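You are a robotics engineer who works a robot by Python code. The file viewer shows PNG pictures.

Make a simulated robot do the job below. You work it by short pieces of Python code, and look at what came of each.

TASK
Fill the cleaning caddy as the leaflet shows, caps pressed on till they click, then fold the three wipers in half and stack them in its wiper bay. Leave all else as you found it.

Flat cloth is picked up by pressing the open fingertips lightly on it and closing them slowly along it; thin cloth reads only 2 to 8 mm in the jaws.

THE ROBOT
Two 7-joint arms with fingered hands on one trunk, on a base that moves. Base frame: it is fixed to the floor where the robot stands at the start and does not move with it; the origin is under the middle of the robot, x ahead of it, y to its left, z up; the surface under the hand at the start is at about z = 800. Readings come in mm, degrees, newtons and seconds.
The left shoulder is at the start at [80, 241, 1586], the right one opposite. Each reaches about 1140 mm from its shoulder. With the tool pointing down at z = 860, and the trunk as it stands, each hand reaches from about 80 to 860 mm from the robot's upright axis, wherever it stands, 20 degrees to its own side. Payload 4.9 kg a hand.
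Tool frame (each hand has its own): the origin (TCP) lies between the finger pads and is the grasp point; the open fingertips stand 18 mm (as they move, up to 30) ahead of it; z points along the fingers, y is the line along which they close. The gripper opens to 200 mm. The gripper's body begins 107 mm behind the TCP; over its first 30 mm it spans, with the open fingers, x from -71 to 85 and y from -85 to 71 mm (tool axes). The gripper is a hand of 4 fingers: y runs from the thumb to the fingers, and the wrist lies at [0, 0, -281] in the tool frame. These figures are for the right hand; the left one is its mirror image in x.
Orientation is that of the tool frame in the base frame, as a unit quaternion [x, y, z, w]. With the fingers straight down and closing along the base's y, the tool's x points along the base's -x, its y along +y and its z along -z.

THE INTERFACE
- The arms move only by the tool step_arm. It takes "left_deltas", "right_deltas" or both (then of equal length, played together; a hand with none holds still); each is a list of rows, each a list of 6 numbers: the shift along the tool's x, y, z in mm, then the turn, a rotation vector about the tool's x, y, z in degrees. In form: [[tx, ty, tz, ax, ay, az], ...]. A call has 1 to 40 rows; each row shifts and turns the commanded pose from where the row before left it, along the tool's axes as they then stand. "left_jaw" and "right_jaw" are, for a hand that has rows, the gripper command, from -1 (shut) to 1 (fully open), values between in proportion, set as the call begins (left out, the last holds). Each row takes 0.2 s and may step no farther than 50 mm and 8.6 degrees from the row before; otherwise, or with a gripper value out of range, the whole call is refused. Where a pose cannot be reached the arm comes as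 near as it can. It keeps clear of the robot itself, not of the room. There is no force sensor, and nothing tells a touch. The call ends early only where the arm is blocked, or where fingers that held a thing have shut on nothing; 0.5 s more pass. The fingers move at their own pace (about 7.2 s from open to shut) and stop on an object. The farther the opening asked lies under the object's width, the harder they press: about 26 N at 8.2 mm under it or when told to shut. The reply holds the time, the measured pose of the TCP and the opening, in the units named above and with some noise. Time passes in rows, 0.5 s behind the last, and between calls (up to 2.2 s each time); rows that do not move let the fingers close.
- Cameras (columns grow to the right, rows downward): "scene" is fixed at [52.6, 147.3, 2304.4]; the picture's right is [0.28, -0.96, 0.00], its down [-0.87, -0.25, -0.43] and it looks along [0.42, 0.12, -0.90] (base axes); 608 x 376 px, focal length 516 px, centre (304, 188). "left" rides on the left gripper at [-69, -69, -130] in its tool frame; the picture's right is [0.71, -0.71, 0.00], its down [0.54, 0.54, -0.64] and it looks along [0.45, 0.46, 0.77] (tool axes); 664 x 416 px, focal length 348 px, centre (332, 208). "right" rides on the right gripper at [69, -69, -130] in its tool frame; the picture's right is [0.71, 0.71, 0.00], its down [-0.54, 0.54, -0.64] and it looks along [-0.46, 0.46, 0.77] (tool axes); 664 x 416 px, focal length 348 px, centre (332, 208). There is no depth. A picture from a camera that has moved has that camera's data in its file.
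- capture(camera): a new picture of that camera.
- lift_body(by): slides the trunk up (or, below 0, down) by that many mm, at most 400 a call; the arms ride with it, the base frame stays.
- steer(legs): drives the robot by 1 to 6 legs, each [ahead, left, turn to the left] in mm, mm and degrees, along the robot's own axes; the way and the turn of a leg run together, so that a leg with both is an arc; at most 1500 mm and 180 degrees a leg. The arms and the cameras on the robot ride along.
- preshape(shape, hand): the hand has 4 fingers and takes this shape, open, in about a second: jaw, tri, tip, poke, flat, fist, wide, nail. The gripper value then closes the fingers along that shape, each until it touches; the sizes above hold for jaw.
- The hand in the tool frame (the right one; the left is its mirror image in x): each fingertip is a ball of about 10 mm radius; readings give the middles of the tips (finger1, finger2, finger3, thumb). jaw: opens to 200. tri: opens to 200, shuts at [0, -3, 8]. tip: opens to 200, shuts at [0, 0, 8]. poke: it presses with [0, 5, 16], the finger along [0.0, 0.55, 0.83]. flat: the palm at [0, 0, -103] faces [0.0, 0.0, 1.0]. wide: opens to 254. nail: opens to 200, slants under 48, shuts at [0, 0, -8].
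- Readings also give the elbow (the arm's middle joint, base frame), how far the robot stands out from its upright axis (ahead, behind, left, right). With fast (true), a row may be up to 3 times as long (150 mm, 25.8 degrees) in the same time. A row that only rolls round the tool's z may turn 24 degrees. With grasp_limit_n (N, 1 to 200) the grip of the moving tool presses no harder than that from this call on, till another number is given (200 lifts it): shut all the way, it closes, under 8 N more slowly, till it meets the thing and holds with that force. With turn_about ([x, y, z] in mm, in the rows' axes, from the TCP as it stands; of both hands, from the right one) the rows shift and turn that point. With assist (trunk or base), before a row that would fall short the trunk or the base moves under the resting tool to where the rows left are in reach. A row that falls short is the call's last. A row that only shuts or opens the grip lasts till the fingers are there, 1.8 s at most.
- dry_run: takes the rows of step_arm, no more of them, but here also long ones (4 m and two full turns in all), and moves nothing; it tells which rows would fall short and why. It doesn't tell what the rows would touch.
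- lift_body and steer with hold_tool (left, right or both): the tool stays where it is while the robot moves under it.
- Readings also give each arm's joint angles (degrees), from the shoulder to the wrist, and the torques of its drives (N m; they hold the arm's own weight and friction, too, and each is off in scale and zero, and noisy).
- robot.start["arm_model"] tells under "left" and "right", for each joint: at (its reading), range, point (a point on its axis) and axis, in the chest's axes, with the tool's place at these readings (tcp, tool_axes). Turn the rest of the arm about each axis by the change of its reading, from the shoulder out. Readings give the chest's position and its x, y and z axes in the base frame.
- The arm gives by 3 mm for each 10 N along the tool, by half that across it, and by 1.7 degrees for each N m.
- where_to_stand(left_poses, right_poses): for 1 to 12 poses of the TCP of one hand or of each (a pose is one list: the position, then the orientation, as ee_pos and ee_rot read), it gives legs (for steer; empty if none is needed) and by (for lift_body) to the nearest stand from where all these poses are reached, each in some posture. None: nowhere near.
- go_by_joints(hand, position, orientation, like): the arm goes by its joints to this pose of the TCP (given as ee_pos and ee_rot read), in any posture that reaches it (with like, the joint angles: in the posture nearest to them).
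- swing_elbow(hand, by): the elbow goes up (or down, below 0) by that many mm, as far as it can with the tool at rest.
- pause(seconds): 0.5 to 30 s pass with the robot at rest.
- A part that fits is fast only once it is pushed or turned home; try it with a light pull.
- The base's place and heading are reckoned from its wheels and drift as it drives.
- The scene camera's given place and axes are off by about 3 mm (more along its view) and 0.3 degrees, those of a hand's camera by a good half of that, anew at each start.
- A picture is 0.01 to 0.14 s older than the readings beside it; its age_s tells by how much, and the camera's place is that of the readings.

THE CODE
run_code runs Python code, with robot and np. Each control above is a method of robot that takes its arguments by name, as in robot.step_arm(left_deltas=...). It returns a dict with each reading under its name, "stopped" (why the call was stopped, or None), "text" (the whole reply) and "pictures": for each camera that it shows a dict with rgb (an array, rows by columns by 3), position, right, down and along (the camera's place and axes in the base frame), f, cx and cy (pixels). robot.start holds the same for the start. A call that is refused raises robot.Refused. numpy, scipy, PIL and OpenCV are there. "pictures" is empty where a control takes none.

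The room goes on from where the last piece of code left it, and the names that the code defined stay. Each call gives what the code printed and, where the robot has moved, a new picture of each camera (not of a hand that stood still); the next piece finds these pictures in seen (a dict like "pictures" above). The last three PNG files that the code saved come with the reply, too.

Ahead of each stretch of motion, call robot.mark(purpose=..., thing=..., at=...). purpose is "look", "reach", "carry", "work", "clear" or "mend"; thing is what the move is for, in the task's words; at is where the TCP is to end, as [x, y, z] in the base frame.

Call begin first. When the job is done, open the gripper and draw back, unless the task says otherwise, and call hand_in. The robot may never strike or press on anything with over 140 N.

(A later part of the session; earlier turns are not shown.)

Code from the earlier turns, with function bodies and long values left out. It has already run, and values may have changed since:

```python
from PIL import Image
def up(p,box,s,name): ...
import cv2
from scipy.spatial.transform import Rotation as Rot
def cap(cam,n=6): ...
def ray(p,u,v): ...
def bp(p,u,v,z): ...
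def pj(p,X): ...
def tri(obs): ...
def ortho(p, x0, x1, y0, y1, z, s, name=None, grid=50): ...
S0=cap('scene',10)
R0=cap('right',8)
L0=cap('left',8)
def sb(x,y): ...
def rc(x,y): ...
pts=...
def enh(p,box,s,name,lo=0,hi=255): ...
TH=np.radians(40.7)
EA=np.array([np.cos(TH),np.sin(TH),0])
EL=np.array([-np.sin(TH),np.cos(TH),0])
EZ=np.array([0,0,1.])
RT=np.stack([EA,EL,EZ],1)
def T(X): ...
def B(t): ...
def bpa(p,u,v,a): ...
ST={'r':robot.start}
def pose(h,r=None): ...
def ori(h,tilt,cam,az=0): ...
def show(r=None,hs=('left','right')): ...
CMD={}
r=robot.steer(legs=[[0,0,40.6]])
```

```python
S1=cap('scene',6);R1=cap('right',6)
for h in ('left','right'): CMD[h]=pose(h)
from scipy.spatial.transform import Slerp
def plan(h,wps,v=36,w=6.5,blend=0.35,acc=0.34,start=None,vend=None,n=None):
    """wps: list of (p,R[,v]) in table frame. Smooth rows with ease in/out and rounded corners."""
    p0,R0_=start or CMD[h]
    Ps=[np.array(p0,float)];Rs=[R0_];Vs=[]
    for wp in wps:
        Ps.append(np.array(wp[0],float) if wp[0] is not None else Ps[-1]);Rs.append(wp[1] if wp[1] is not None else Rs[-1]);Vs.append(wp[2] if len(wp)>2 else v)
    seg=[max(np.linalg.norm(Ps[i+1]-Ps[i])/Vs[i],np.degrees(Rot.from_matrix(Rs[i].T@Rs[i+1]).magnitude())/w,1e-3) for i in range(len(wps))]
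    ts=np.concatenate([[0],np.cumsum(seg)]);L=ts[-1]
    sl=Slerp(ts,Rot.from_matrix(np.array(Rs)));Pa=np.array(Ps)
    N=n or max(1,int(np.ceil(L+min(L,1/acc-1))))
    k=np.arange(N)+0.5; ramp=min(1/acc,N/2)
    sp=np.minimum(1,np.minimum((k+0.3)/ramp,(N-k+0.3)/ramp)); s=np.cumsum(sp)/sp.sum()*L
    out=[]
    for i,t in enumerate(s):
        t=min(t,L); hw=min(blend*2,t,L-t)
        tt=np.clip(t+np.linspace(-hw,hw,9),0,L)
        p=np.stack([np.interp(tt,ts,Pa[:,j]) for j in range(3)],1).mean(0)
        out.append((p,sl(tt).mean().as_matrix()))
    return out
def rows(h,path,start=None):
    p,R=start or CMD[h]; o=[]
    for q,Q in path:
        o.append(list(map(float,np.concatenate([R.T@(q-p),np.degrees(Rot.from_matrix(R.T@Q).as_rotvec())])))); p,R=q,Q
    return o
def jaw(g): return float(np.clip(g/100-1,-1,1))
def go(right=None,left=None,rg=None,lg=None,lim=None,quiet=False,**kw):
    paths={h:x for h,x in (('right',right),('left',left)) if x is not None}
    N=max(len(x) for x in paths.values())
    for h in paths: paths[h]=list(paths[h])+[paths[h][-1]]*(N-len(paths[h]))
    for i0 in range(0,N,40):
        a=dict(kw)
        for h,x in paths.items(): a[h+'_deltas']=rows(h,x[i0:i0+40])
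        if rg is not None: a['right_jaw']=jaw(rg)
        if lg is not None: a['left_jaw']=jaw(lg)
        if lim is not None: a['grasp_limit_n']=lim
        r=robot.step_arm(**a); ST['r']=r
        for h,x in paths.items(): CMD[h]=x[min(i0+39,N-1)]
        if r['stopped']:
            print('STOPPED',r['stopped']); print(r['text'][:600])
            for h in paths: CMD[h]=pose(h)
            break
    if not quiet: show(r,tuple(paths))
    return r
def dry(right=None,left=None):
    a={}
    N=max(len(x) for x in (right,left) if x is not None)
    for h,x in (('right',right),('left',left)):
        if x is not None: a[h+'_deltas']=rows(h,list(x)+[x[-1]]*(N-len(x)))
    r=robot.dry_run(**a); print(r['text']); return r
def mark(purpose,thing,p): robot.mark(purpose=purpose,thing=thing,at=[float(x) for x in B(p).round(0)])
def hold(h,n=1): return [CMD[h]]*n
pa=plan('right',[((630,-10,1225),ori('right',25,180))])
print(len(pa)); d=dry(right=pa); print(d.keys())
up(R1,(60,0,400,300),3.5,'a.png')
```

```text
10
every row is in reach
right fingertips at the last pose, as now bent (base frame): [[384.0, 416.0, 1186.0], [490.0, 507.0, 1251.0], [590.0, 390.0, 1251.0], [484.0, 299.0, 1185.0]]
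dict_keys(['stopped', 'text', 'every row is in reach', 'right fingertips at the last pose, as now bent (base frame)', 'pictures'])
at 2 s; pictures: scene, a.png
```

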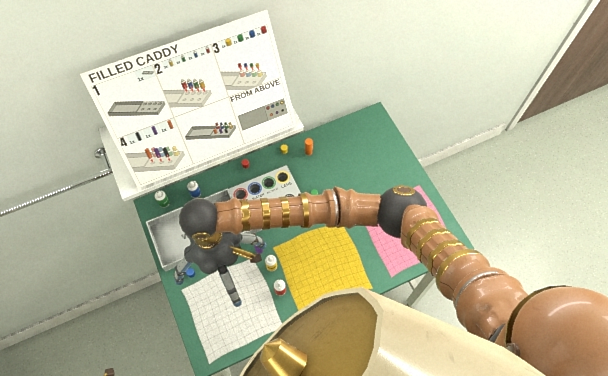

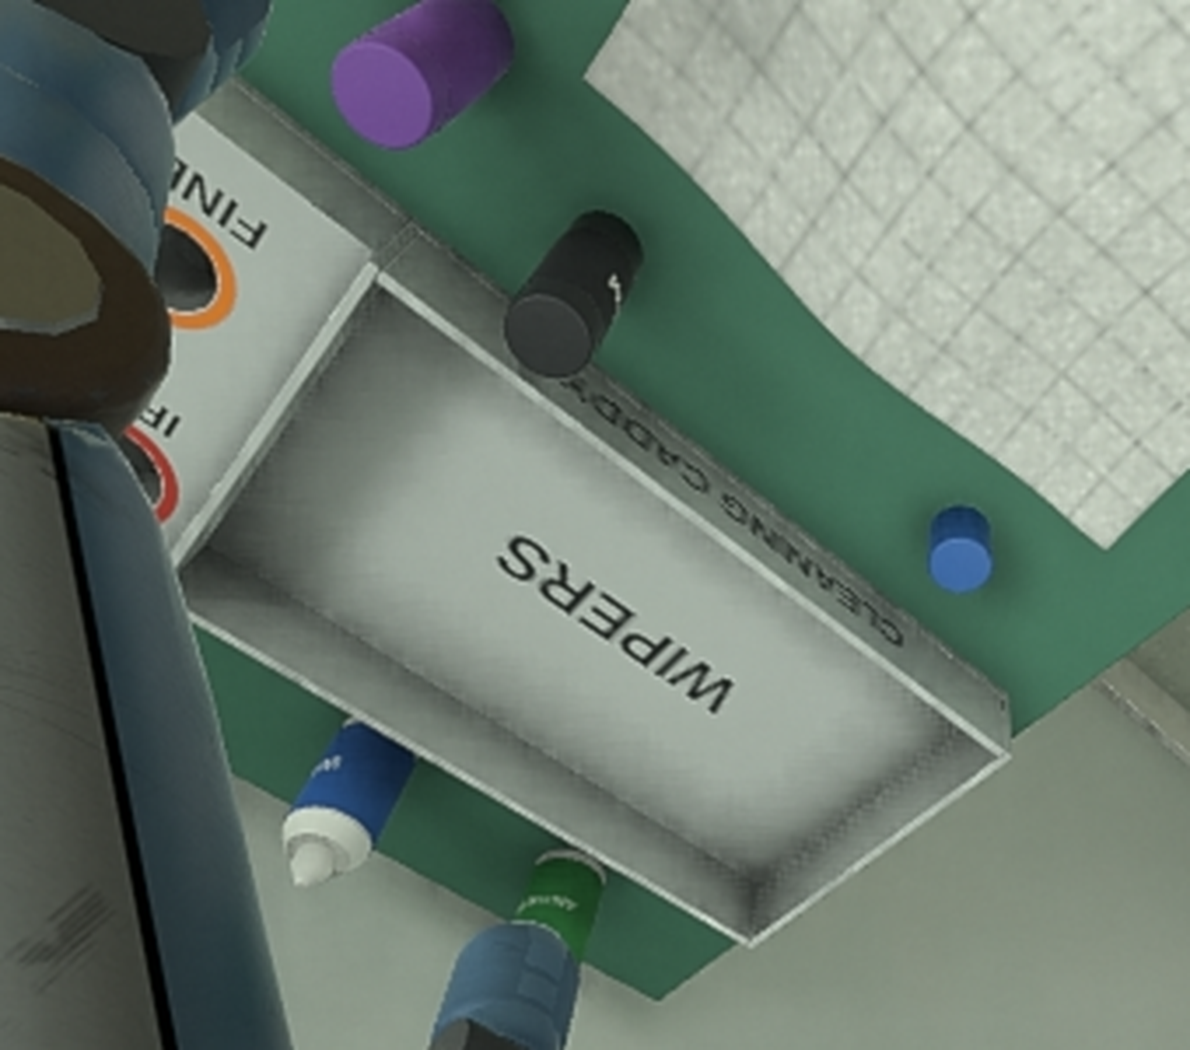

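```python
mark('look','leaflet and its shelf',(630,-10,1225))
go(right=pa)
R2=cap('right',8)
Image.fromarray(R2['rgb'][::-1,::-1]).resize((1660,1040),Image.LANCZOS).save('a.png')
```

```text
clock 5.3 stopped None chest z 1586.3
right: p [ 628.7  -11.4 1225.2] zax [ 0.421 -0.002 -0.907] gap 199.9 wrist [ 510.  -11. 1480.] elbow [ 432. -404. 1366.] q [29.4, 60.1, -85.1, 120.5, 39.7, -104.5, 32.1] | err [-1.3 -1.4  0.2] rot [-0.1  0.1  0. ]
at 5 s; pictures: scene, right, a.png
```

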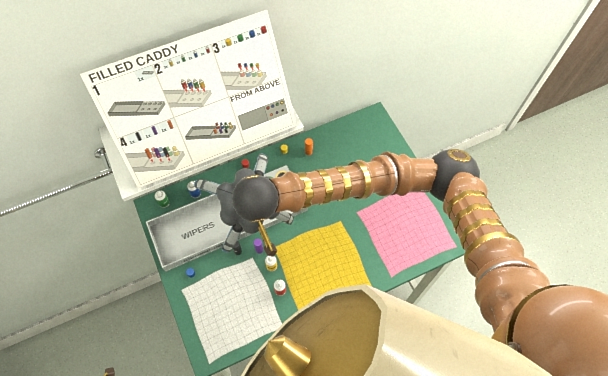

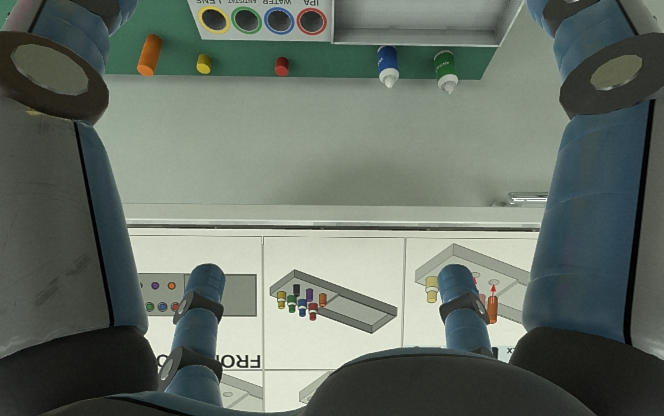

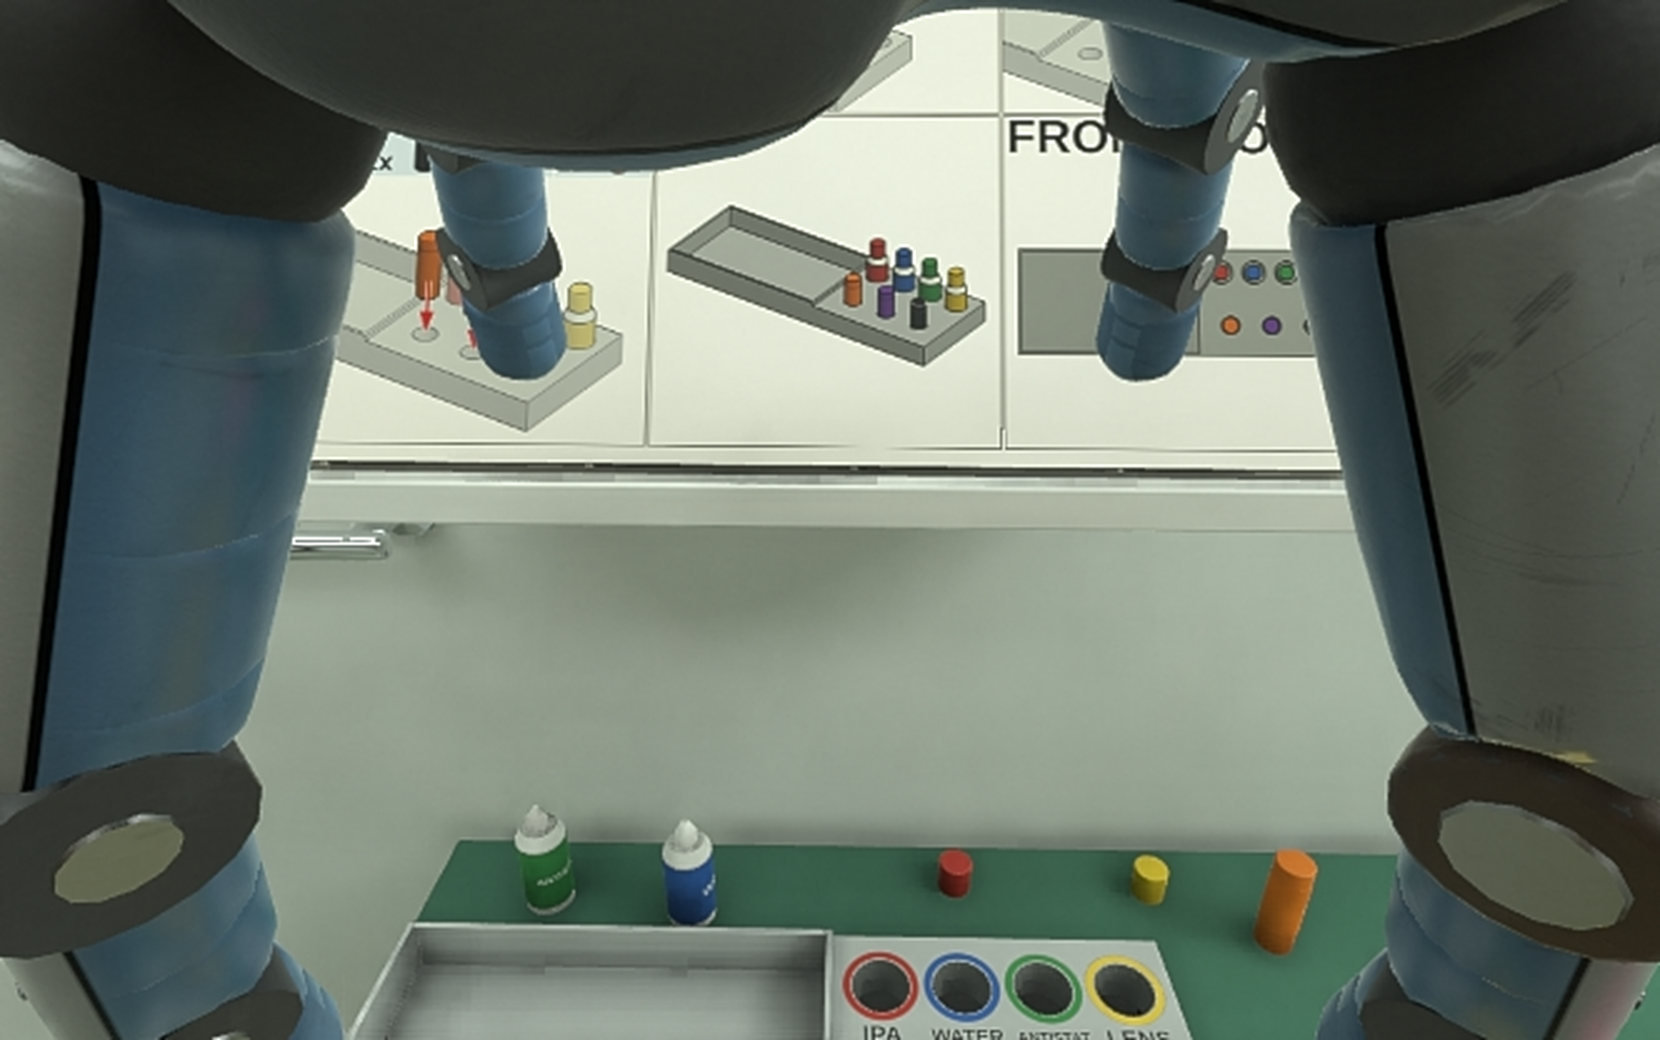

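```python
S2=cap('scene',8)
def r2(x,y): return (664-x/2.5,416-y/2.5)
def sa(x,y): return (70+x/5,y/5)
for k,a,b in [('grid bottom R',sa(872,716),r2(1003,449)),('grid bottom L',sa(617,818),r2(647,445)),('grid mid R',sa(793,485),r2(1001,115))]:
    X,e=tri([(S0,*a),(R2,*b)]); print(k,T(X).round(0),e)
# lip edges: ray in R2 against plane of the scene rays through the edge
def edge(uvR,s1,s2):
    o,d1=ray(S0,*s1);_,d2=ray(S0,*s2);n=np.cross(d1,d2);q,d=ray(R2,*uvR)
    return T(q+d*((o-q)@n)/(d@n)).round(0)
print('lower front edge',edge(r2(830,527),(60+452/7,50+1060/7),(230+517/7,912/7)))
print('upper front edge',edge(r2(830,484),(60+440/7,50+1040/7),(230+519/7,888/7)))
def r1(x,y): return (60+x/3.5,y/3.5)
O={'capR':[(S0,*sb(577,211)),(R0,*rc(589,833)),(R2,*r2(956,860))],
'capY':[(S0,*sb(771,137)),(R0,*rc(293,818)),(R2,*r2(1151,866))],
'tO':[(S0,*sb(895,107)),(R0,*rc(136,855)),(R2,*r2(1296,863))],
'hY':[(S0,*sb(763,285)),(R0,*rc(451,698)),(R2,*r2(1124,990))],
'hG':[(S0,*sb(693,313)),(R0,*rc(569,702)),(R2,*r2(1043,988))],
'hB':[(S0,*sb(624,343)),(R2,*r2(962,987))],'hR':[(S0,*sb(552,372)),(R2,*r2(881,986))],
'bBtip':[(R1,*r1(298,884)),(R2,*r2(686,822))],
'tP':[(S0,*sb(639,611)),(R1,*r1(382,93))],
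'capB':[(L0,218,114),(R1,*r1(961,564))],
'bayBL':[(S0,*sb(82,510)),(R1,*r1(750,945)),(R2,*r2(413,926))],
'bayFL':[(L0,182,181),(R1,*r1(1010,757))],
'tabBL':[(R1,*r1(660,1000)),(R2,*r2(460,841))],
'wW_BL':[(L0,260,147),(R1,*r1(1108,549))]}
for k,o in O.items():
    X,e=tri(o); print(k,T(X).round(1),e)
up(R2,(360,35,480,105),10,'a.png'); up(S2,(235,225,315,305),12,'b.png')
```

```text
grid bottom R [ 796.  -69. 1186.] [array([ 2.4, -0.5]), array([6.4, 0.5])]
grid bottom L [ 800.   67. 1184.] [array([ 1.9, -1.6]), array([ 6.2, -1.5])]
grid mid R [ 861.  -69. 1300.] [array([ 2.9, -0.6]), array([ 7.3, -0.1])]
lower front edge [ 785.  -10. 1158.]
upper front edge [ 783.  -10. 1177.]
capR [943.4 -91.5 821.6] [array([ 2.1, -0.2]), array([-0.7,  1. ]), array([ 4.4, -0.2])]
capY [ 937.7 -227.6  824.8] [array([2.1, 0.3]), array([-0.4,  1.1]), array([4.2, 0.7])]
tO [ 896.2 -297.7  874. ] [array([2. , 0.9]), array([-0.5,  1.2]), array([4.8, 1.9])]
hY [ 834.5 -176.6  836.5] [array([2.1, 0.2]), array([-0. ,  0.7]), array([4.4, 1.5])]
hG [ 836.1 -129.1  834.6] [array([2.1, 0.1]), array([-0.4,  0.8]), array([4.8, 1. ])]
hB [836.6 -81.7 834.5] [array([ 2.1, -0.4]), array([4.5, 1. ])]
hR [845.6 -34.5 820.2] [array([ 2., -1.]), array([ 4.5, -0.3])]
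bBtip [915.   83.  883.8] [array([0.3, 0.3]), array([-0.3, -0.1])]
tP [632.3 -12.2 927.8] [array([1.3, 0.5]), array([1.2, 6.4])]
capB [655.  170.6 869.6] [array([ 1.1, -3.4]), array([1. , 2.4])]
bayBL [886.9 265.5 819. ] [array([ 1.1, -2.6]), array([ 3. , -1.5]), array([ 2.5, -1. ])]
bayFL [681.8 216.9 899.8] [array([ 1.2, -1.6]), array([0.1, 1.4])]
tabBL [991.7 276.7 789.2] [array([0.1, 0. ]), array([-0.1,  0. ])]
wW_BL [628.5 212.6 844.5] [array([ 1.2, -2.9]), array([0.8, 2.4])]
at 5 s; pictures: a.png, b.png
```

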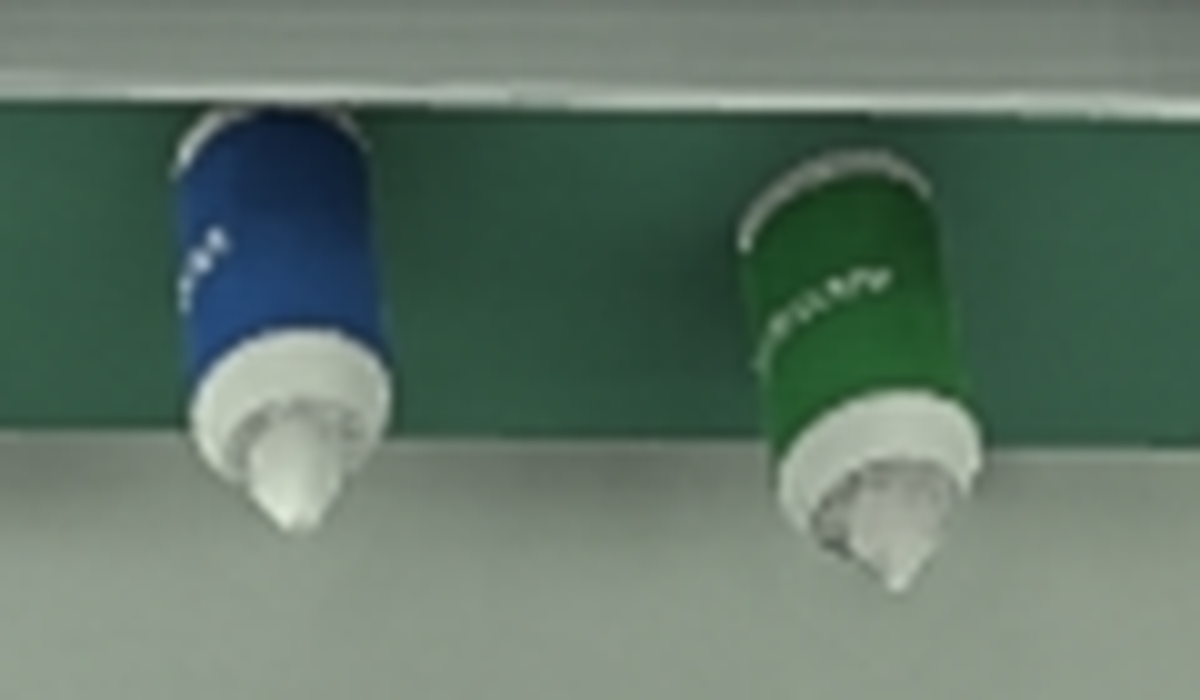

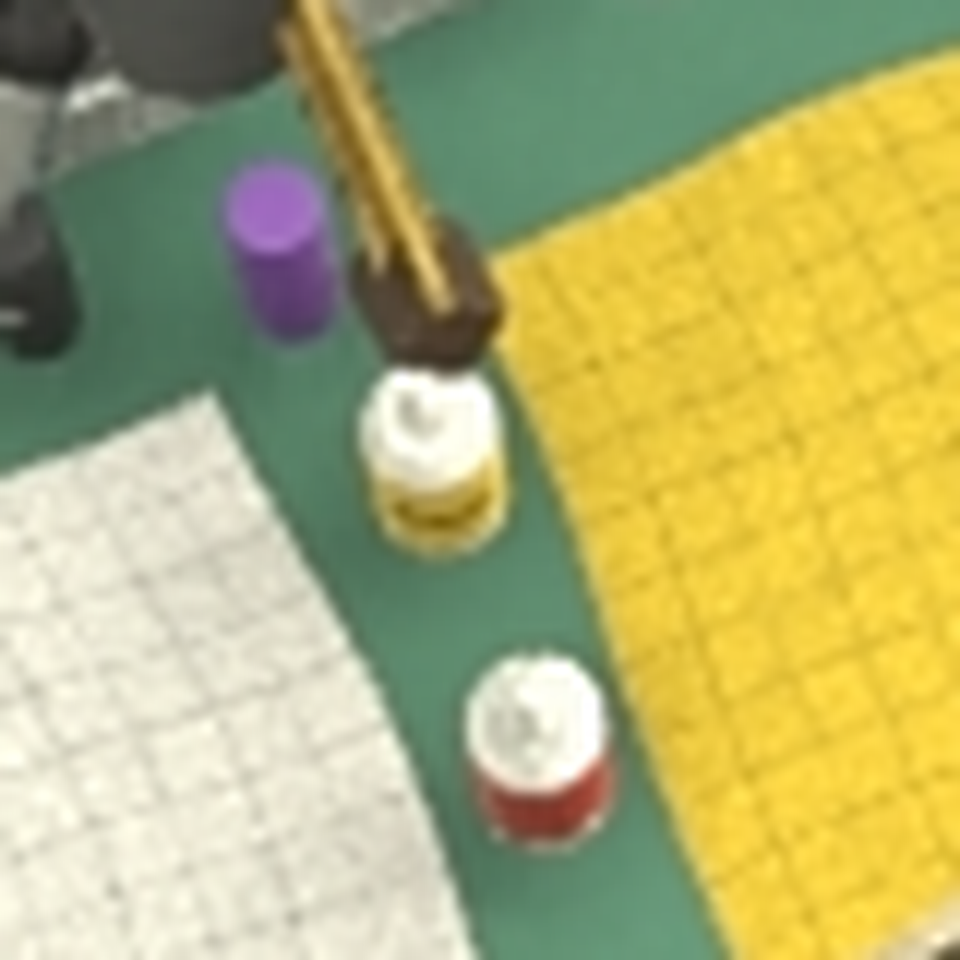

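```python
from scipy.optimize import least_squares
def camRt(p): 
    M=np.stack([p['right'],p['down'],p['along']],1).astype(float); U,_,Vt=np.linalg.svd(M); return U@Vt,np.array(p['position'],float)
PIC={'S0':(S0,'scene',True),'R0':(R0,'right',True),'L0':(L0,'left',True),'R1':(R1,'right',False),'R2':(R2,'right',False)}
CAL={'scene':np.zeros(6),'right':np.zeros(6),'left':np.zeros(6),'G':np.zeros(3)}
def corr(p,cam,pre,cal=None):
    cal=cal or CAL; R,t=camRt(p); c=cal[cam]
    t=t+R@c[:3]; R=R@Rot.from_rotvec(np.radians(c[3:])).as_matrix()
    if pre:
        G=Rot.from_euler('z',cal['G'][2],degrees=True).as_matrix(); R=G@R; t=G@t+np.array([cal['G'][0],cal['G'][1],0])
    return dict(position=t,right=R[:,0],down=R[:,1],along=R[:,2],f=p['f'],cx=p['cx'],cy=p['cy'],rgb=p['rgb'])
name={id(v[0]):k for k,v in PIC.items()}
OBS={k:[(name[id(p)],u,v) for p,u,v in o] for k,o in O.items()}
for k in ['hK','hP','hO','cFR_top','cBR_top','capG_top','wY_FR','wY_FL']:
    OBS[k]=[('S0',*sb(*pts[k][0])),('R0',*rc(*pts[k][1]))]
OBS['cBR_top'].append(('R2',*r2(1156,941)))
OBS['g1']=[('S0',*sa(872,716)),('R2',*r2(1003,449))];OBS['g2']=[('S0',*sa(617,818)),('R2',*r2(647,445))];OBS['g3']=[('S0',*sa(793,485)),('R2',*r2(1001,115))]
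OBS['capB'].append(('S0',190.5,271.5))
keys=list(OBS)
def unpack(x): return {'scene':x[0:6],'right':x[6:12],'left':x[12:18],'G':x[18:21]}
def res(x):
    cal=unpack(x); C={k:corr(*v,cal) for k,v in PIC.items()}; o=[]
    for i,k in enumerate(keys):
        X=x[21+3*i:24+3*i]
        for n,u,v in OBS[k]: o+=list((pj(C[n],X)-[u,v])/0.4)
    o+=list(cal['scene']/[3,3,5,.3,.3,.3])+list(cal['right']/[1.5,1.5,2,.17,.17,.17])+list(cal['left']/[1.5,1.5,2,.17,.17,.17])+list(cal['G']/[6,6,2])
    return np.array(o)
x0=np.concatenate([np.zeros(21)]+[tri([(PIC[n][0],u,v) for n,u,v in OBS[k]])[0] for k in keys])
s=least_squares(res,x0,loss='soft_l1'); CAL=unpack(s.x); print({k:v.round(2) for k,v in CAL.items()},np.abs(s.fun).max(),s.fun.std())
cmdB={h:(B(CMD[h][0]),RT@CMD[h][1]) for h in CMD}
TH=np.radians(40.7+CAL['G'][2]);EA=np.array([np.cos(TH),np.sin(TH),0]);EL=np.array([-np.sin(TH),np.cos(TH),0]);RT=np.stack([EA,EL,EZ],1)
CMD={h:(T(cmdB[h][0]),RT.T@cmdB[h][1]) for h in cmdB}
for i,k in enumerate(keys): print(k,T(s.x[21+3*i:24+3*i]).round(1))
Sc=corr(S2,'scene',True)
for k,uv,z in [('bY',(235+432/12,225+425/12),858),('bR',(235+537/12,225+720/12),858)]: print(k,T(bp(Sc,*uv,z)).round(1))
```

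```text
{'scene': array([0.62, 0.19, 1.31, 0.01, 0.06, 0.06]), 'right': array([-0.2 ,  0.44,  0.54,  0.03,  0.02, -0.  ]), 'left': array([-0.29,  0.15,  0.18,  0.02, -0.  , -0.03]), 'G': array([-0.21,  1.17, -0.83])} 1.483848248301598 0.35193724895027034
capR [949.8 -86.6 815.9]
capY [ 947.  -224.4  816.6]
tO [ 905.  -295.8  866.3]
hY [ 841.1 -173.2  829.4]
hG [ 841.5 -125.1  828.8]
hB [840.4 -76.8 829.6]
hR [841.8 -28.6 827.4]
bBtip [916.1  96.8 881.9]
tP [658.1 -14.5 865.5]
capB [672.  198.1 822.5]
bayBL [872.9 266.8 834.4]
bayFL [712.6 265.6 838.9]
tabBL [989.8 292.4 787.2]
wW_BL [639.  242.8 800.5]
hK [ 761.6 -161.3  829.5]
hP [ 760.3 -101.7  830.9]
hO [760.5 -41.3 830.4]
cFR_top [ 714.  -203.   831.9]
cBR_top [ 875.2 -202.7  829.1]
capG_top [ 754.4 -244.6  817.2]
wY_FR [ 637.5 -280.9  800. ]
wY_FL [645.7 -54.7 801.6]
g1 [ 797.6  -63.6 1186.1]
g2 [ 795.6   71.1 1187.2]
g3 [ 862.   -63.2 1300.5]
bY [593.1 -28.3 858. ]
bR [515.8 -22.2 858. ]
at 5 s; pictures: none, as the robot has not moved
```

```python
def tcp(G,R): return np.array(G,float)-8*R[:,2]
RB=ori('right',24,90); LB=ori('left',28,-90)
pr=plan('right',[(tcp((590,-28,1208),RB),RB)],n=16)
pl=plan('left',[((590,330,990),LB)],n=16)
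d=dry(right=pr,left=pl)
if d.get('every row is in reach') is not None or 'every row is in reach' in d['text']:
    mark('reach','yellow bottle',tcp((590,-28,928),RB))
    go(right=pr,left=pl,rg=56,lg=56)
    r=robot.lift_body(by=-280,hold_tool='left'); ST['r']=r
    CMD['right']=(CMD['right'][0]-[0,0,280],CMD['right'][1]); show()
```

```text
every row is in reach
left fingertips at the last pose, as now bent (base frame): [[347.0, 617.0, 1020.0], [247.0, 736.0, 1021.0], [142.0, 648.0, 947.0], [242.0, 529.0, 947.0]]
right fingertips at the last pose, as now bent (base frame): [[476.0, 459.0, 1240.0], [574.0, 341.0, 1240.0], [466.0, 250.0, 1177.0], [367.0, 369.0, 1177.0]]
clock 9.5 stopped None chest z 1585.8
right: p [ 585.4  -29.8 1215.7] zax [ 0.407  0.005 -0.913] gap 56.2 wrist [ 471.  -31. 1472.] elbow [ 432. -436. 1387.] q [34.6, 63.7, -91.9, 127.7, 42.8, -103.0, 129.5] | err [-1.3 -1.8  0.4] rot [ 0.3 -0.   0. ]
left: p [589.4 328.6 991.1] zax [ 0.47  -0.003 -0.883] gap 55.4 wrist [ 457.  329. 1239.] elbow [  77.  502. 1221.] q [-80.6, -37.7, 63.6, 118.0, 20.2, -72.6, 74.4] | err [-0.6 -1.4  1.1] rot [-0.2 -0.   0.1]
clock 14.1 stopped None chest z 1306.6
left: p [589.4 328.5 991.6] zax [ 0.468 -0.002 -0.884] gap 55.4 wrist [ 458.  329. 1240.] elbow [ 196.  558. 1011.] q [-102.7, -47.5, 100.9, 137.9, 42.9, -105.6, 83.6] | err [-0.6 -1.5  1.6] rot [-0.2  0.1  0.1]
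right: p [584.9 -30.2 936.3] zax [ 0.407  0.005 -0.913] gap 56.2 wrist [ 471.  -31. 1193.] elbow [ 431. -437. 1108.] q [34.6, 63.8, -91.9, 127.7, 42.8, -102.9, 129.5] | err [-1.8 -2.2  1. ] rot [ 0.3 -0.   0. ]
at 14 s; pictures: scene, right, left
```

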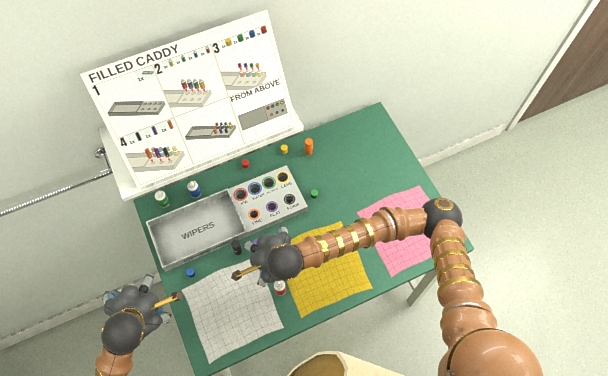

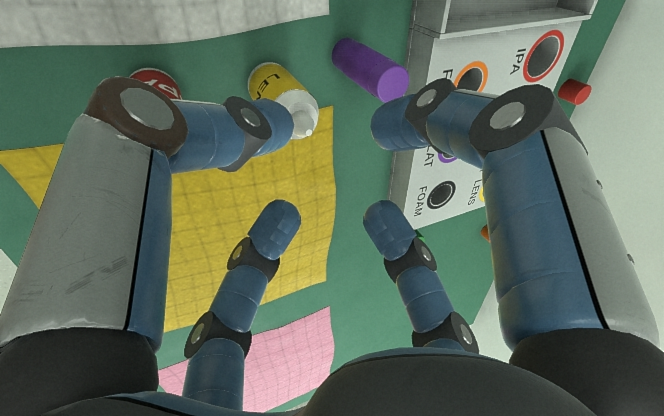

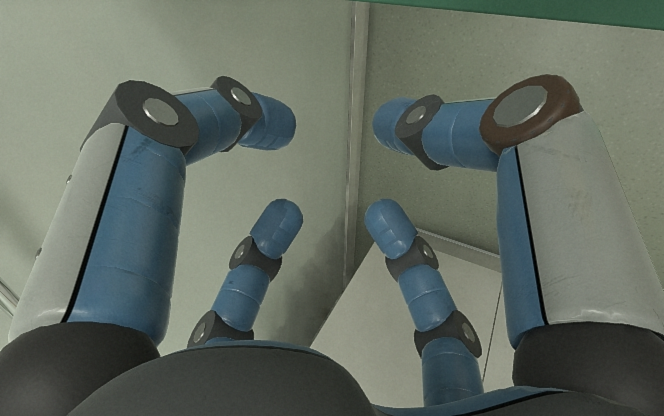

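```python
R3=cap('right',8);L3=cap('left',8);S3=cap('scene',8)
print(ST['r']['right_fingertips'],ST['r']['left_fingertips'])
def toolcam(h):
    sx=1 if h=='right' else -1
    pos=np.array([69*sx,-69,-130.]); r=ST['r']; p=R3 if h=='right' else L3
    Rm=Rot.from_quat(r[h+'_ee_rot']).as_matrix(); t=np.array(r[h+'_ee_pos'])
    return dict(position=Rm.T@(p['position']-t),right=Rm.T@p['right'],down=Rm.T@p['down'],along=Rm.T@p['along'],f=p['f'],cx=p['cx'],cy=p['cy'])
tc=toolcam('right'); print(tc, toolcam('left'))
for f in ST['r']['right_fingertips']: print(pj(tc,f).round(1))
def onplane(p,u,v,n,c=0):
    o,d=ray(p,u,v); n=np.array(n,float); return o+d*(c-o@n)/(d@n)
for uv in [(389,222),(410,258),(443,330)]: print('far finger2',onplane(tc,*uv,[1,0,0]).round(0))
for uv in [(277,222),(253,258),(220,332)]: print('far finger3',onplane(tc,*uv,[0,1,0]).round(0))
for uv in [(426,97),(506,114)]: print('near hub',onplane(tc,*uv,[0,1,0],-12).round(0))
for uv in [(250,116),(143,108)]: print('near hub',onplane(tc,*uv,[1,0,0],12).round(0))
up(R3,(220,20,440,170),6,'a.png'); up(S3,(80,230,330,376),5,'b.png')
```

```text
[[37.5, -0.7, 7.8], [-1.0, 38.1, 8.4], [-37.0, 0.2, 7.2], [-0.6, -38.0, 7.9]] [[-36.7, -0.4, 7.9], [-0.4, 37.1, 7.6], [37.1, -0.1, 7.6], [0.5, -38.4, 9.1]]
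{'position': array([  69.67642554,  -69.93100969, -128.99573484]), 'right': array([ 7.08276445e-01,  7.05943958e-01, -2.54836097e-04]), 'down': array([-0.54083414,  0.54241949, -0.64291546]), 'along': array([-0.45368005,  0.45548653,  0.76592736]), 'f': 348.5, 'cx': 332.0, 'cy': 208.0} {'position': array([ -68.03090737,  -68.83238617, -131.25485994]), 'right': array([ 0.70604331, -0.70820456,  0.00130001]), 'down': array([ 0.54289086,  0.54003048, -0.64308631]), 'along': array([0.45468474, 0.45473627, 0.76583619]), 'f': 348.5, 'cx': 332.0, 'cy': 208.0}
[392.2 131.8]
[380.9 223.9]
[282.8 223.4]
[269.2 132.7]
far finger2 [ 0. 45. 14.]
far finger2 [ 0. 59. -3.]
far finger2 [  0.  75. -39.]
far finger3 [-43.   0.  12.]
far finger3 [-60.   0.  -3.]
far finger3 [-75.   0. -40.]
near hub [ 59. -12. -10.]
near hub [ 74. -12. -47.]
near hub [ 12. -52. -16.]
near hub [ 12. -77. -49.]
at 14 s; pictures: a.png, b.png
```

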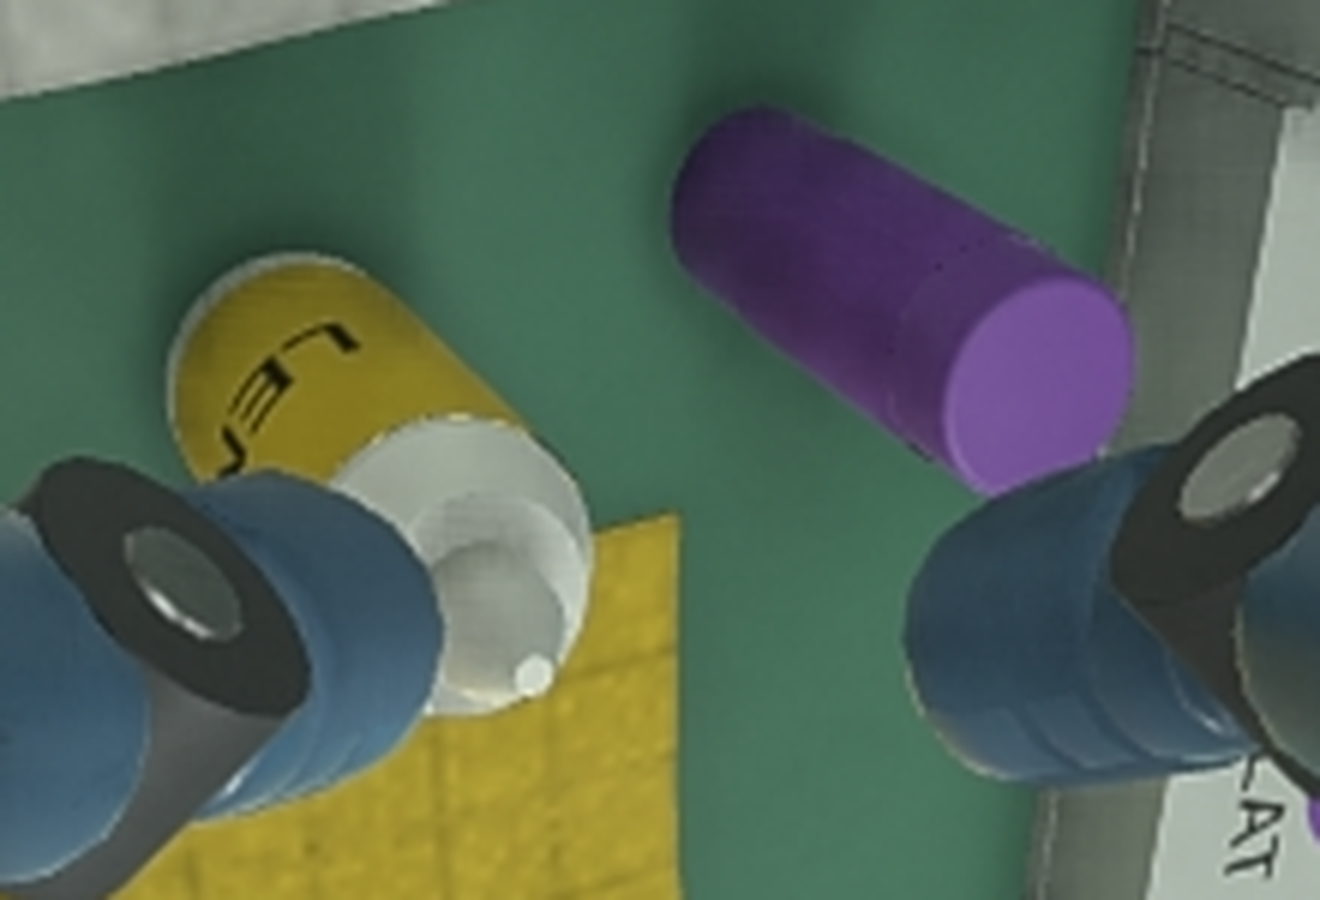

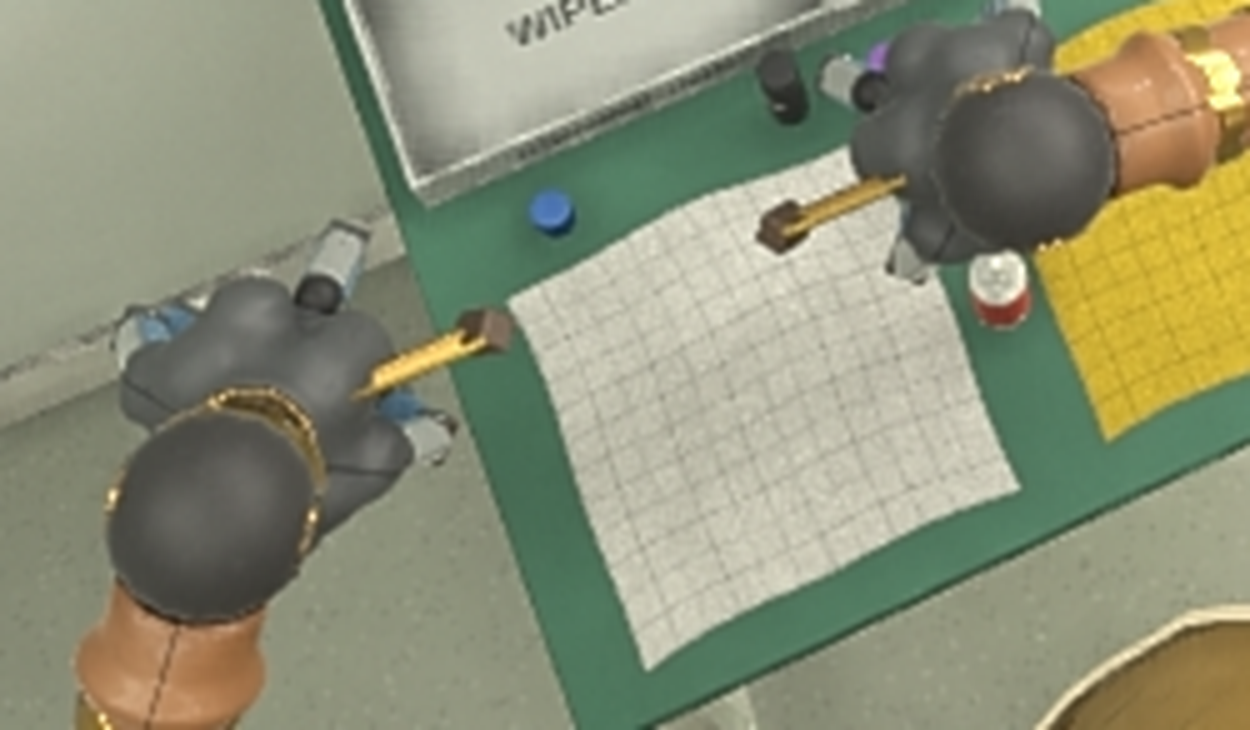

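```python
from scipy.ndimage import map_coordinates, gaussian_filter
ps=[robot.capture(camera='right')['pictures']['right'] for i in range(5)]
print([p['position'] for p in ps],[p['along'] for p in ps])
def pjT(p,X): return pj(p,np.asarray(X,float)@RT.T)-0.5   # array index coordinates
def samp(img,uv): return np.stack([map_coordinates(img[...,c],[uv[...,1],uv[...,0]],order=1,mode='nearest') for c in range(3)],-1)
def circ(c,r,ang,ax=(0,0,1)):
    ax=np.array(ax,float);ax/=np.linalg.norm(ax);e1=np.cross([0,1,0],ax);e1/=np.linalg.norm(e1);e2=np.cross(ax,e1)
    return np.array(c,float)+r*(np.cos(ang)[:,None]*e1+np.sin(ang)[:,None]*e2)
def edges(img,uv,nrm,w,pol=None):
    s=np.arange(-w-0.75,w+0.76,0.25); pr=samp(img,uv[:,None]+s[None,:,None]*nrm[:,None])
    g=(pr[:,4:]-pr[:,:-4]); ss=s[2:-2]
    m=np.linalg.norm(g,axis=-1) if pol is None else g@np.array(pol,float)/np.linalg.norm(pol)
    i=m.argmax(1); pk=m.max(1); off=np.zeros(len(uv))
    for k in range(len(uv)):
        a,b=max(0,i[k]-3),min(len(ss),i[k]+4); ww=np.maximum(m[k,a:b]-0.5*pk[k],1e-6); off[k]=(ss[a:b]*ww).sum()/ww.sum()
    ok=(i>0)&(i<len(ss)-1)
    return uv+off[:,None]*nrm,pk*ok
def fitcirc(p,c,r,pol=None,rng=(0,360),fixr=False,ws=(3,2,1.5),thr=12,n=72):
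    img=p['rgb'].astype(float); x=np.array([c[0],c[1],r],float); z=c[2]; ang=np.radians(np.linspace(*rng,n,endpoint=False))
    H,W=img.shape[:2]
    for w in ws:
        f=lambda x:pjT(p,circ((x[0],x[1],z),r if fixr else x[2],ang))
        uv=f(x); tg=pjT(p,circ((x[0],x[1],z),x[2],ang+0.01))-uv; nr=np.stack([tg[:,1],-tg[:,0]],1); nr/=np.linalg.norm(nr,axis=1)[:,None]
        nr*=np.sign(((uv-pjT(p,(x[0],x[1],z)))*nr).sum(1))[:,None]
        e,pk=edges(img,uv,nr,w,pol); ok=(pk>thr)&(uv[:,0]>2)&(uv[:,0]<W-3)&(uv[:,1]>2)&(uv[:,1]<H-3)
        if ok.sum()<6: return None
        s=least_squares(lambda x:((f(x)-e)*nr).sum(1)[ok],x,loss='cauchy',f_scale=0.25); x=s.x
    return dict(c=np.array([x[0],x[1],z]),r=x[2],uv=pjT(p,(x[0],x[1],z))+0.5,inl=float((np.abs(s.fun)<0.4).sum()/n),rms=float(np.median(np.abs(s.fun))))
def over(p,curves,box,s,name):
    im=np.array(up(p,box,s,name))
    for cv in curves:
        uv=(pjT(p,cv).reshape(-1,2)+0.5-box[:2])*s
        for q in uv: cv2.circle(im,(int(round(q[0]-.5)),int(round(q[1]-.5))),1 if len(uv)>1 else 3,(255,0,255),-1)
    Image.fromarray(im).save(name); return im
AN=np.radians(np.arange(0,360,10))
PIC['R3']=(R3,'right',False);PIC['S3']=(S3,'scene',True)
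def C(n): return corr(*PIC[n])
PT={k:T(s.x[21+3*i:24+3*i]) for i,k in enumerate(keys)}
POL={'hY':(0,0,1),'hG':(1,.3,1),'hB':(1,1,0),'hR':(0,1,1),'hK':(1,1,1),'hP':(.5,1,.2),'hO':(0,.4,1)}
for k in POL:
    for n in ('S3','R0','R1','R2','R3'):
        f=fitcirc(C(n),(*PT[k][:2],829.5),22.3 if k in('hY','hG','hB','hR') else 18.5,POL[k],ws=(2.5,1.5,1.2) if n[0]=='R' else (1.2,1))
        if f and f['inl']>0.3: print(k,n,f['c'].round(1),round(f['r'],1),round(f['inl'],2),round(f['rms'],2))
```

```text
[array([ 364.9,  393.3, 1054.5]), array([ 364.9,  393.3, 1054.5]), array([ 364.9,  393.3, 1054.5]), array([ 364.9,  393.3, 1054.5]), array([ 364.9,  393.3, 1054.5])] [array([ 0.6505, -0.2898, -0.702 ]), array([ 0.6505, -0.2898, -0.702 ]), array([ 0.6505, -0.2898, -0.702 ]), array([ 0.6505, -0.2898, -0.702 ]), array([ 0.6505, -0.2898, -0.702 ])]
hY S3 [ 840.4 -173.5  829.5] 16.6 0.97 0.1
hY R0 [ 839.7 -170.7  829.5] 19.9 0.53 0.29
hY R2 [ 841.2 -173.4  829.5] 23.3 1.0 0.15
hG S3 [ 841.4 -125.8  829.5] 22.5 0.88 0.11
hG R0 [ 842.6 -125.   829.5] 22.5 1.0 0.08
hG R2 [ 841.  -125.1  829.5] 22.5 1.0 0.05
hB S3 [841.  -77.1 829.5] 22.4 0.97 0.13
hB R2 [840.9 -76.8 829.5] 22.5 1.0 0.07
hR S3 [840.7 -28.6 829.5] 22.5 0.9 0.14
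hR R0 [842.8 -28.5 829.5] 22.6 0.64 0.07
hR R1 [841.4 -28.5 829.5] 21.7 0.32 0.08
hR R2 [840.9 -28.5 829.5] 22.4 1.0 0.06
hR R3 [843.7 -29.9 829.5] 22.7 1.0 0.09
hK S3 [ 760.9 -161.6  829.5] 18.3 1.0 0.09
hK R0 [ 762.4 -160.9  829.5] 18.2 1.0 0.06
hK R3 [ 762.3 -163.4  829.5] 18.4 1.0 0.09
hP S3 [ 760.7 -101.6  829.5] 18.4 0.96 0.12
hP R0 [ 762.4 -100.6  829.5] 18.4 1.0 0.09
hP R3 [ 762.2 -103.3  829.5] 18.3 0.31 0.07
hO S3 [760.2 -41.1 829.5] 18.6 0.56 0.1
hO R0 [762.5 -40.1 829.5] 18.7 1.0 0.08
hO R1 [761.4 -41.5 829.5] 18.6 0.49 0.07
hO R3 [762.8 -42.2 829.5] 18.6 0.57 0.1
at 14 s; pictures: none, as the robot has not moved
```

```python
DP={}   # per picture pose corrections
def C(n,cal=None,dp=None):
    q=corr(*PIC[n],cal); d=(dp if dp is not None else DP).get(n)
    if d is not None:
        Rr=Rot.from_rotvec(np.radians(d[3:])).as_matrix()
        q['position']=q['position']+d[:3]
        for a in ('right','down','along'): q[a]=Rr@q[a]
    return q
OB={k:{n:(u,v,0.5) for n,u,v in o} for k,o in OBS.items()}
for k in POL: OB[k]={}
RR={'hY':22.5,'hG':22.5,'hB':22.5,'hR':22.5,'hK':18.4,'hP':18.4,'hO':18.4}
def addrings(n,keys_=None,mininl=0.45,verbose=True,z=None):
    for k in keys_ or POL:
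        f=fitcirc(C(n),PT[k],RR[k],POL[k] if k!='hY' else (-.3,-.1,1),ws=(3,1.5,1.2) if n[0]!='S' else (1.2,1))
        if f and f['inl']>mininl and abs(f['r']-RR[k])<0.6:
            OB[k][n]=(*f['uv'],0.15 if f['inl']>0.8 else 0.4)
            if verbose: print(k,n,(f['c']-PT[k]).round(1),round(f['r'],1),round(f['inl'],2))
for n in ('S3','R0','R1','R2','R3'): addrings(n,verbose=False)
ZP={}
def ba(verbose=True):
    global CAL,DP
    ks=[k for k in OB if len(OB[k])>=2]; hp=[n for n in PIC if n[0]!='S' and any(n in OB[k] for k in ks)]
    used=[n for n in PIC if any(n in OB[k] for k in ks)]
    def un(x): return unpack(x),{n:x[21+6*i:27+6*i] for i,n in enumerate(hp)},x[21+6*len(hp):].reshape(-1,3)
    ring=[i for i,k in enumerate(ks) if k in RR]
    def res(x):
        cal,dp,X=un(x); Cs={n:C(n,cal,dp) for n in used}; o=[]
        XB=X@RT.T
        for i,k in enumerate(ks):
            for n,(u,v,sg) in OB[k].items(): o.append((pj(Cs[n],XB[i])-[u,v])/sg)
            if k in ZP: o.append([(X[i,2]-ZP[k][0])/ZP[k][1]])
        o+=[cal['scene']/[3,3,5,.3,.3,.3],cal['right']/[1.5,1.5,2,.17,.17,.17],cal['left']/[1.5,1.5,2,.17,.17,.17],cal['G']/[6,6,2]]
        o+=[d/[.5,.5,.5,.07,.07,.07] for d in dp.values()]
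        o.append((X[ring,2]-X[ring,2].mean())/0.2)
        return np.concatenate(o)
    x0=np.concatenate([CAL['scene'],CAL['right'],CAL['left'],CAL['G']]+[DP.get(n,np.zeros(6)) for n in hp]+[PT[k] if k in PT else T(tri([(C(n),u,v) for n,(u,v,_) in OB[k].items()])[0]) for k in ks])
    s=least_squares(res,x0,loss='soft_l1',f_scale=2,max_nfev=15); CAL,dp,X=un(s.x); DP.update(dp)
    for k,x in zip(ks,X): PT[k]=x
    if verbose:
        print({k:v.round(2) for k,v in CAL.items()},'max',np.abs(s.fun).max().round(1))
        print({n:d.round(2)[:3] for n,d in dp.items()})
        print({k:PT[k].round(1).tolist() for k in ks})
def r3(x,y): return (220+x/6,20+y/6)
f=fitcirc(C('R3'),T(bp(C('R3'),*r3(1040,390),866)),12.3,(-1,-.6,-1),rng=(0,360)); print('tP',f)
OB['tP']['R3']=(*f['uv'],0.3)
OB['capR']['R3']=(583.5,94.5,1.0)
OB['wY_FL']['R3']=(*r3(680,511),0.5)
OB['bYtip']={'R3':(*r3(534,676),0.3),'S0':(*sb(708,689),1.0)}; ZP['bYtip']=(PT['bBtip'][2],1.0)
ba()
```

```text
tP {'c': array([659.2894505 , -15.56377256, 866.        ]), 'r': np.float64(11.562512060170008), 'uv': array([392.94793662,  85.2214612 ]), 'inl': 0.7083333333333334, 'rms': 0.155815352320787}
{'scene': array([0.63, 0.19, 1.31, 0.02, 0.05, 0.07]), 'right': array([-0.45,  0.21,  0.7 ,  0.02,  0.03, -0.12]), 'left': array([-0.28,  0.15,  0.18,  0.01, -0.  , -0.03]), 'G': array([-0.27,  1.12, -0.84])} max 6.3
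{'R0': array([-0.05, -0.03, -0.04]), 'L0': array([0.  , 0.01, 0.  ]), 'R1': array([-0.05, -0.02, -0.03]), 'R2': array([-0.  ,  0.06,  0.08]), 'R3': array([-0.15, -0.13, -0.26])}
{'capR': [949.8, -86.4, 815.8], 'capY': [947.0, -224.4, 816.6], 'tO': [905.1, -295.8, 866.3], 'hG': [841.3, -125.4, 829.6], 'hB': [841.0, -77.0, 829.7], 'hR': [841.5, -28.8, 829.4], 'bBtip': [916.1, 96.8, 881.9], 'tP': [658.2, -14.9, 865.9], 'capB': [672.0, 198.0, 822.4], 'bayBL': [872.9, 266.8, 834.3], 'bayFL': [712.6, 265.6, 838.8], 'tabBL': [989.8, 292.4, 787.2], 'wW_BL': [638.9, 242.7, 800.4], 'hK': [760.9, -161.6, 829.8], 'hP': [760.7, -101.5, 829.9], 'hO': [760.9, -41.1, 829.8], 'cFR_top': [713.9, -203.1, 831.8], 'cBR_top': [875.2, -202.7, 829.0], 'capG_top': [754.4, -244.7, 817.1], 'wY_FR': [637.5, -281.1, 799.9], 'wY_FL': [645.6, -54.2, 800.9], 'g1': [797.6, -63.6, 1186.1], 'g2': [795.6, 71.1, 1187.1], 'g3': [862.0, -63.2, 1300.5], 'bYtip': [596.1, -31.2, 875.6]}
at 14 s; pictures: none, as the robot has not moved
```

```python
del OB['bYtip']; del ZP['bYtip']; PT.pop('bYtip')
c3=C('R3')
for zt in (796,798,800):
    f=fitcirc(c3,T(bp(c3,*r3(295,385),zt)),15,(-1,-.6,-1),rng=(60,200),ws=(3,2,1.5),thr=8); print(zt,f)
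    g=fitcirc(c3,T(bp(c3,*r3(760,208),zt)),11.5,(0,1,0),rng=(30,190),ws=(3,2,1.5),thr=8); print('  purple base',g)
for z in (876,879,882,885): print('tip',z,T(bp(c3,*r3(534,676),z)).round(1))
for z in (852,856,860,864):
    f=fitcirc(c3,T(bp(c3,*r3(462,578),z)),15,(-1,-1,-1),rng=(-100,40),ws=(3,2,1.5),thr=8); print('shoulder',z,f)
for n in ('S3','R0','R2'):
    print(n,fitcirc(C(n),(841.3,-173.6,829.7),22.5,(0,0,1),ws=(1,.8)))
```

```text
796 {'c': array([594.94820545, -29.22877059, 796.        ]), 'r': np.float64(16.510903602628563), 'uv': array([269.53148705,  84.91450385]), 'inl': 1.0, 'rms': 0.08495438832535104}
  purple base {'c': array([657.84483289, -14.13527262, 796.        ]), 'r': np.float64(11.66696839529156), 'uv': array([345.41312921,  54.0024523 ]), 'inl': 0.875, 'rms': 0.08431951632087079}
798 {'c': array([594.45755294, -28.47923769, 798.        ]), 'r': np.float64(16.382655500511618), 'uv': array([269.53137044,  84.91441693]), 'inl': 1.0, 'rms': 0.08490973314692934}
  purple base {'c': array([656.87200595, -13.50675969, 798.        ]), 'r': np.float64(11.582598025102312), 'uv': array([345.41986723,  54.00669522]), 'inl': 0.875, 'rms': 0.08164270031121254}
800 {'c': array([593.96706877, -27.72986774, 800.        ]), 'r': np.float64(16.254617383751736), 'uv': array([269.53149666,  84.91451418]), 'inl': 1.0, 'rms': 0.08498895182278973}
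  purple base {'c': array([655.89188979, -12.87257537, 800.        ]), 'r': np.float64(11.490392477248772), 'uv': array([345.41838103,  54.0043761 ]), 'inl': 0.875, 'rms': 0.08194818976051191}
tip 876 [595.9 -30.9 876. ]
tip 879 [594.9 -29.2 879. ]
tip 882 [593.8 -27.6 882. ]
tip 885 [592.7 -25.9 885. ]
shoulder 852 {'c': array([595.16240704, -31.01225385, 852.        ]), 'r': np.float64(17.09736086786754), 'uv': array([294.48126428, 116.94062136]), 'inl': 0.5416666666666666, 'rms': 0.261509890929774}
shoulder 856 {'c': array([593.90399278, -29.06248249, 856.        ]), 'r': np.float64(16.758756778885985), 'uv': array([294.4804445 , 116.94183404]), 'inl': 0.5416666666666666, 'rms': 0.2605289418504402}
shoulder 860 {'c': array([592.64639321, -27.11204778, 860.        ]), 'r': np.float64(16.419484378322796), 'uv': array([294.4807698 , 116.94186242]), 'inl': 0.5416666666666666, 'rms': 0.2604959709943786}
shoulder 864 {'c': array([591.38885039, -25.16148845, 864.        ]), 'r': np.float64(16.08017380938375), 'uv': array([294.48118422, 116.94168297]), 'inl': 0.5416666666666666, 'rms': 0.26067295870068513}
S3 None
R0 {'c': array([ 841.4636017 , -173.63187601,  829.7       ]), 'r': np.float64(23.60912274063663), 'uv': array([392.70360894, 274.80329474]), 'inl': 0.9444444444444444, 'rms': 0.12101233433680243}
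R2 {'c': array([ 841.47302819, -173.63500253,  829.7       ]), 'r': np.float64(23.277982305179638), 'uv': array([214.13958898,  20.4672623 ]), 'inl': 1.0, 'rms': 0.12689022024906857}
at 14 s; pictures: none, as the robot has not moved
```

```python
ZT=796.0
for n,uv in (('R0',(392.70,274.80)),('R2',(214.14,20.47))): OB['hY'][n]=(*uv,0.25)
ba(False); print(PT['hY'])
for k,n,r in (('hR','R3',17),('hK','R3',13),('hG','R2',17),('hK','R0',13),('hG','R0',17)):
    f=fitcirc(C(n),PT[k],r,(1,1,1),ws=(2,1.5,1)); print(k,n,f and (f['c'].round(1),round(f['r'],2),f['inl']))
a=np.clip(R2['rgb'].astype(float)*2.2,0,255).astype(np.uint8); up(a,(190,0,340,45),10,'a.png')
a=np.clip(R3['rgb'].astype(float)*1.6,0,255).astype(np.uint8); up(a,(440,15,600,110),9,'b.png')
a=np.clip(S3['rgb'].astype(float)*2,0,255).astype(np.uint8); up(a,(228,165,305,225),16,'c.png')
```

```text
[ 840.30660282 -173.06942156  832.0465581 ]
hR R3 (array([839.3, -28.6, 832.1]), np.float64(16.86), 0.9583333333333334)
hK R3 (array([ 759.4, -160.5,  832.1]), np.float64(12.71), 0.9444444444444444)
hG R2 (array([ 839.6, -124.8,  832. ]), np.float64(16.67), 1.0)
hK R0 (array([ 759.9, -161.1,  832.1]), np.float64(12.36), 0.9722222222222222)
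hG R0 (array([ 839.1, -125.2,  832. ]), np.float64(16.49), 0.9722222222222222)
at 14 s; pictures: a.png, b.png, c.png
```

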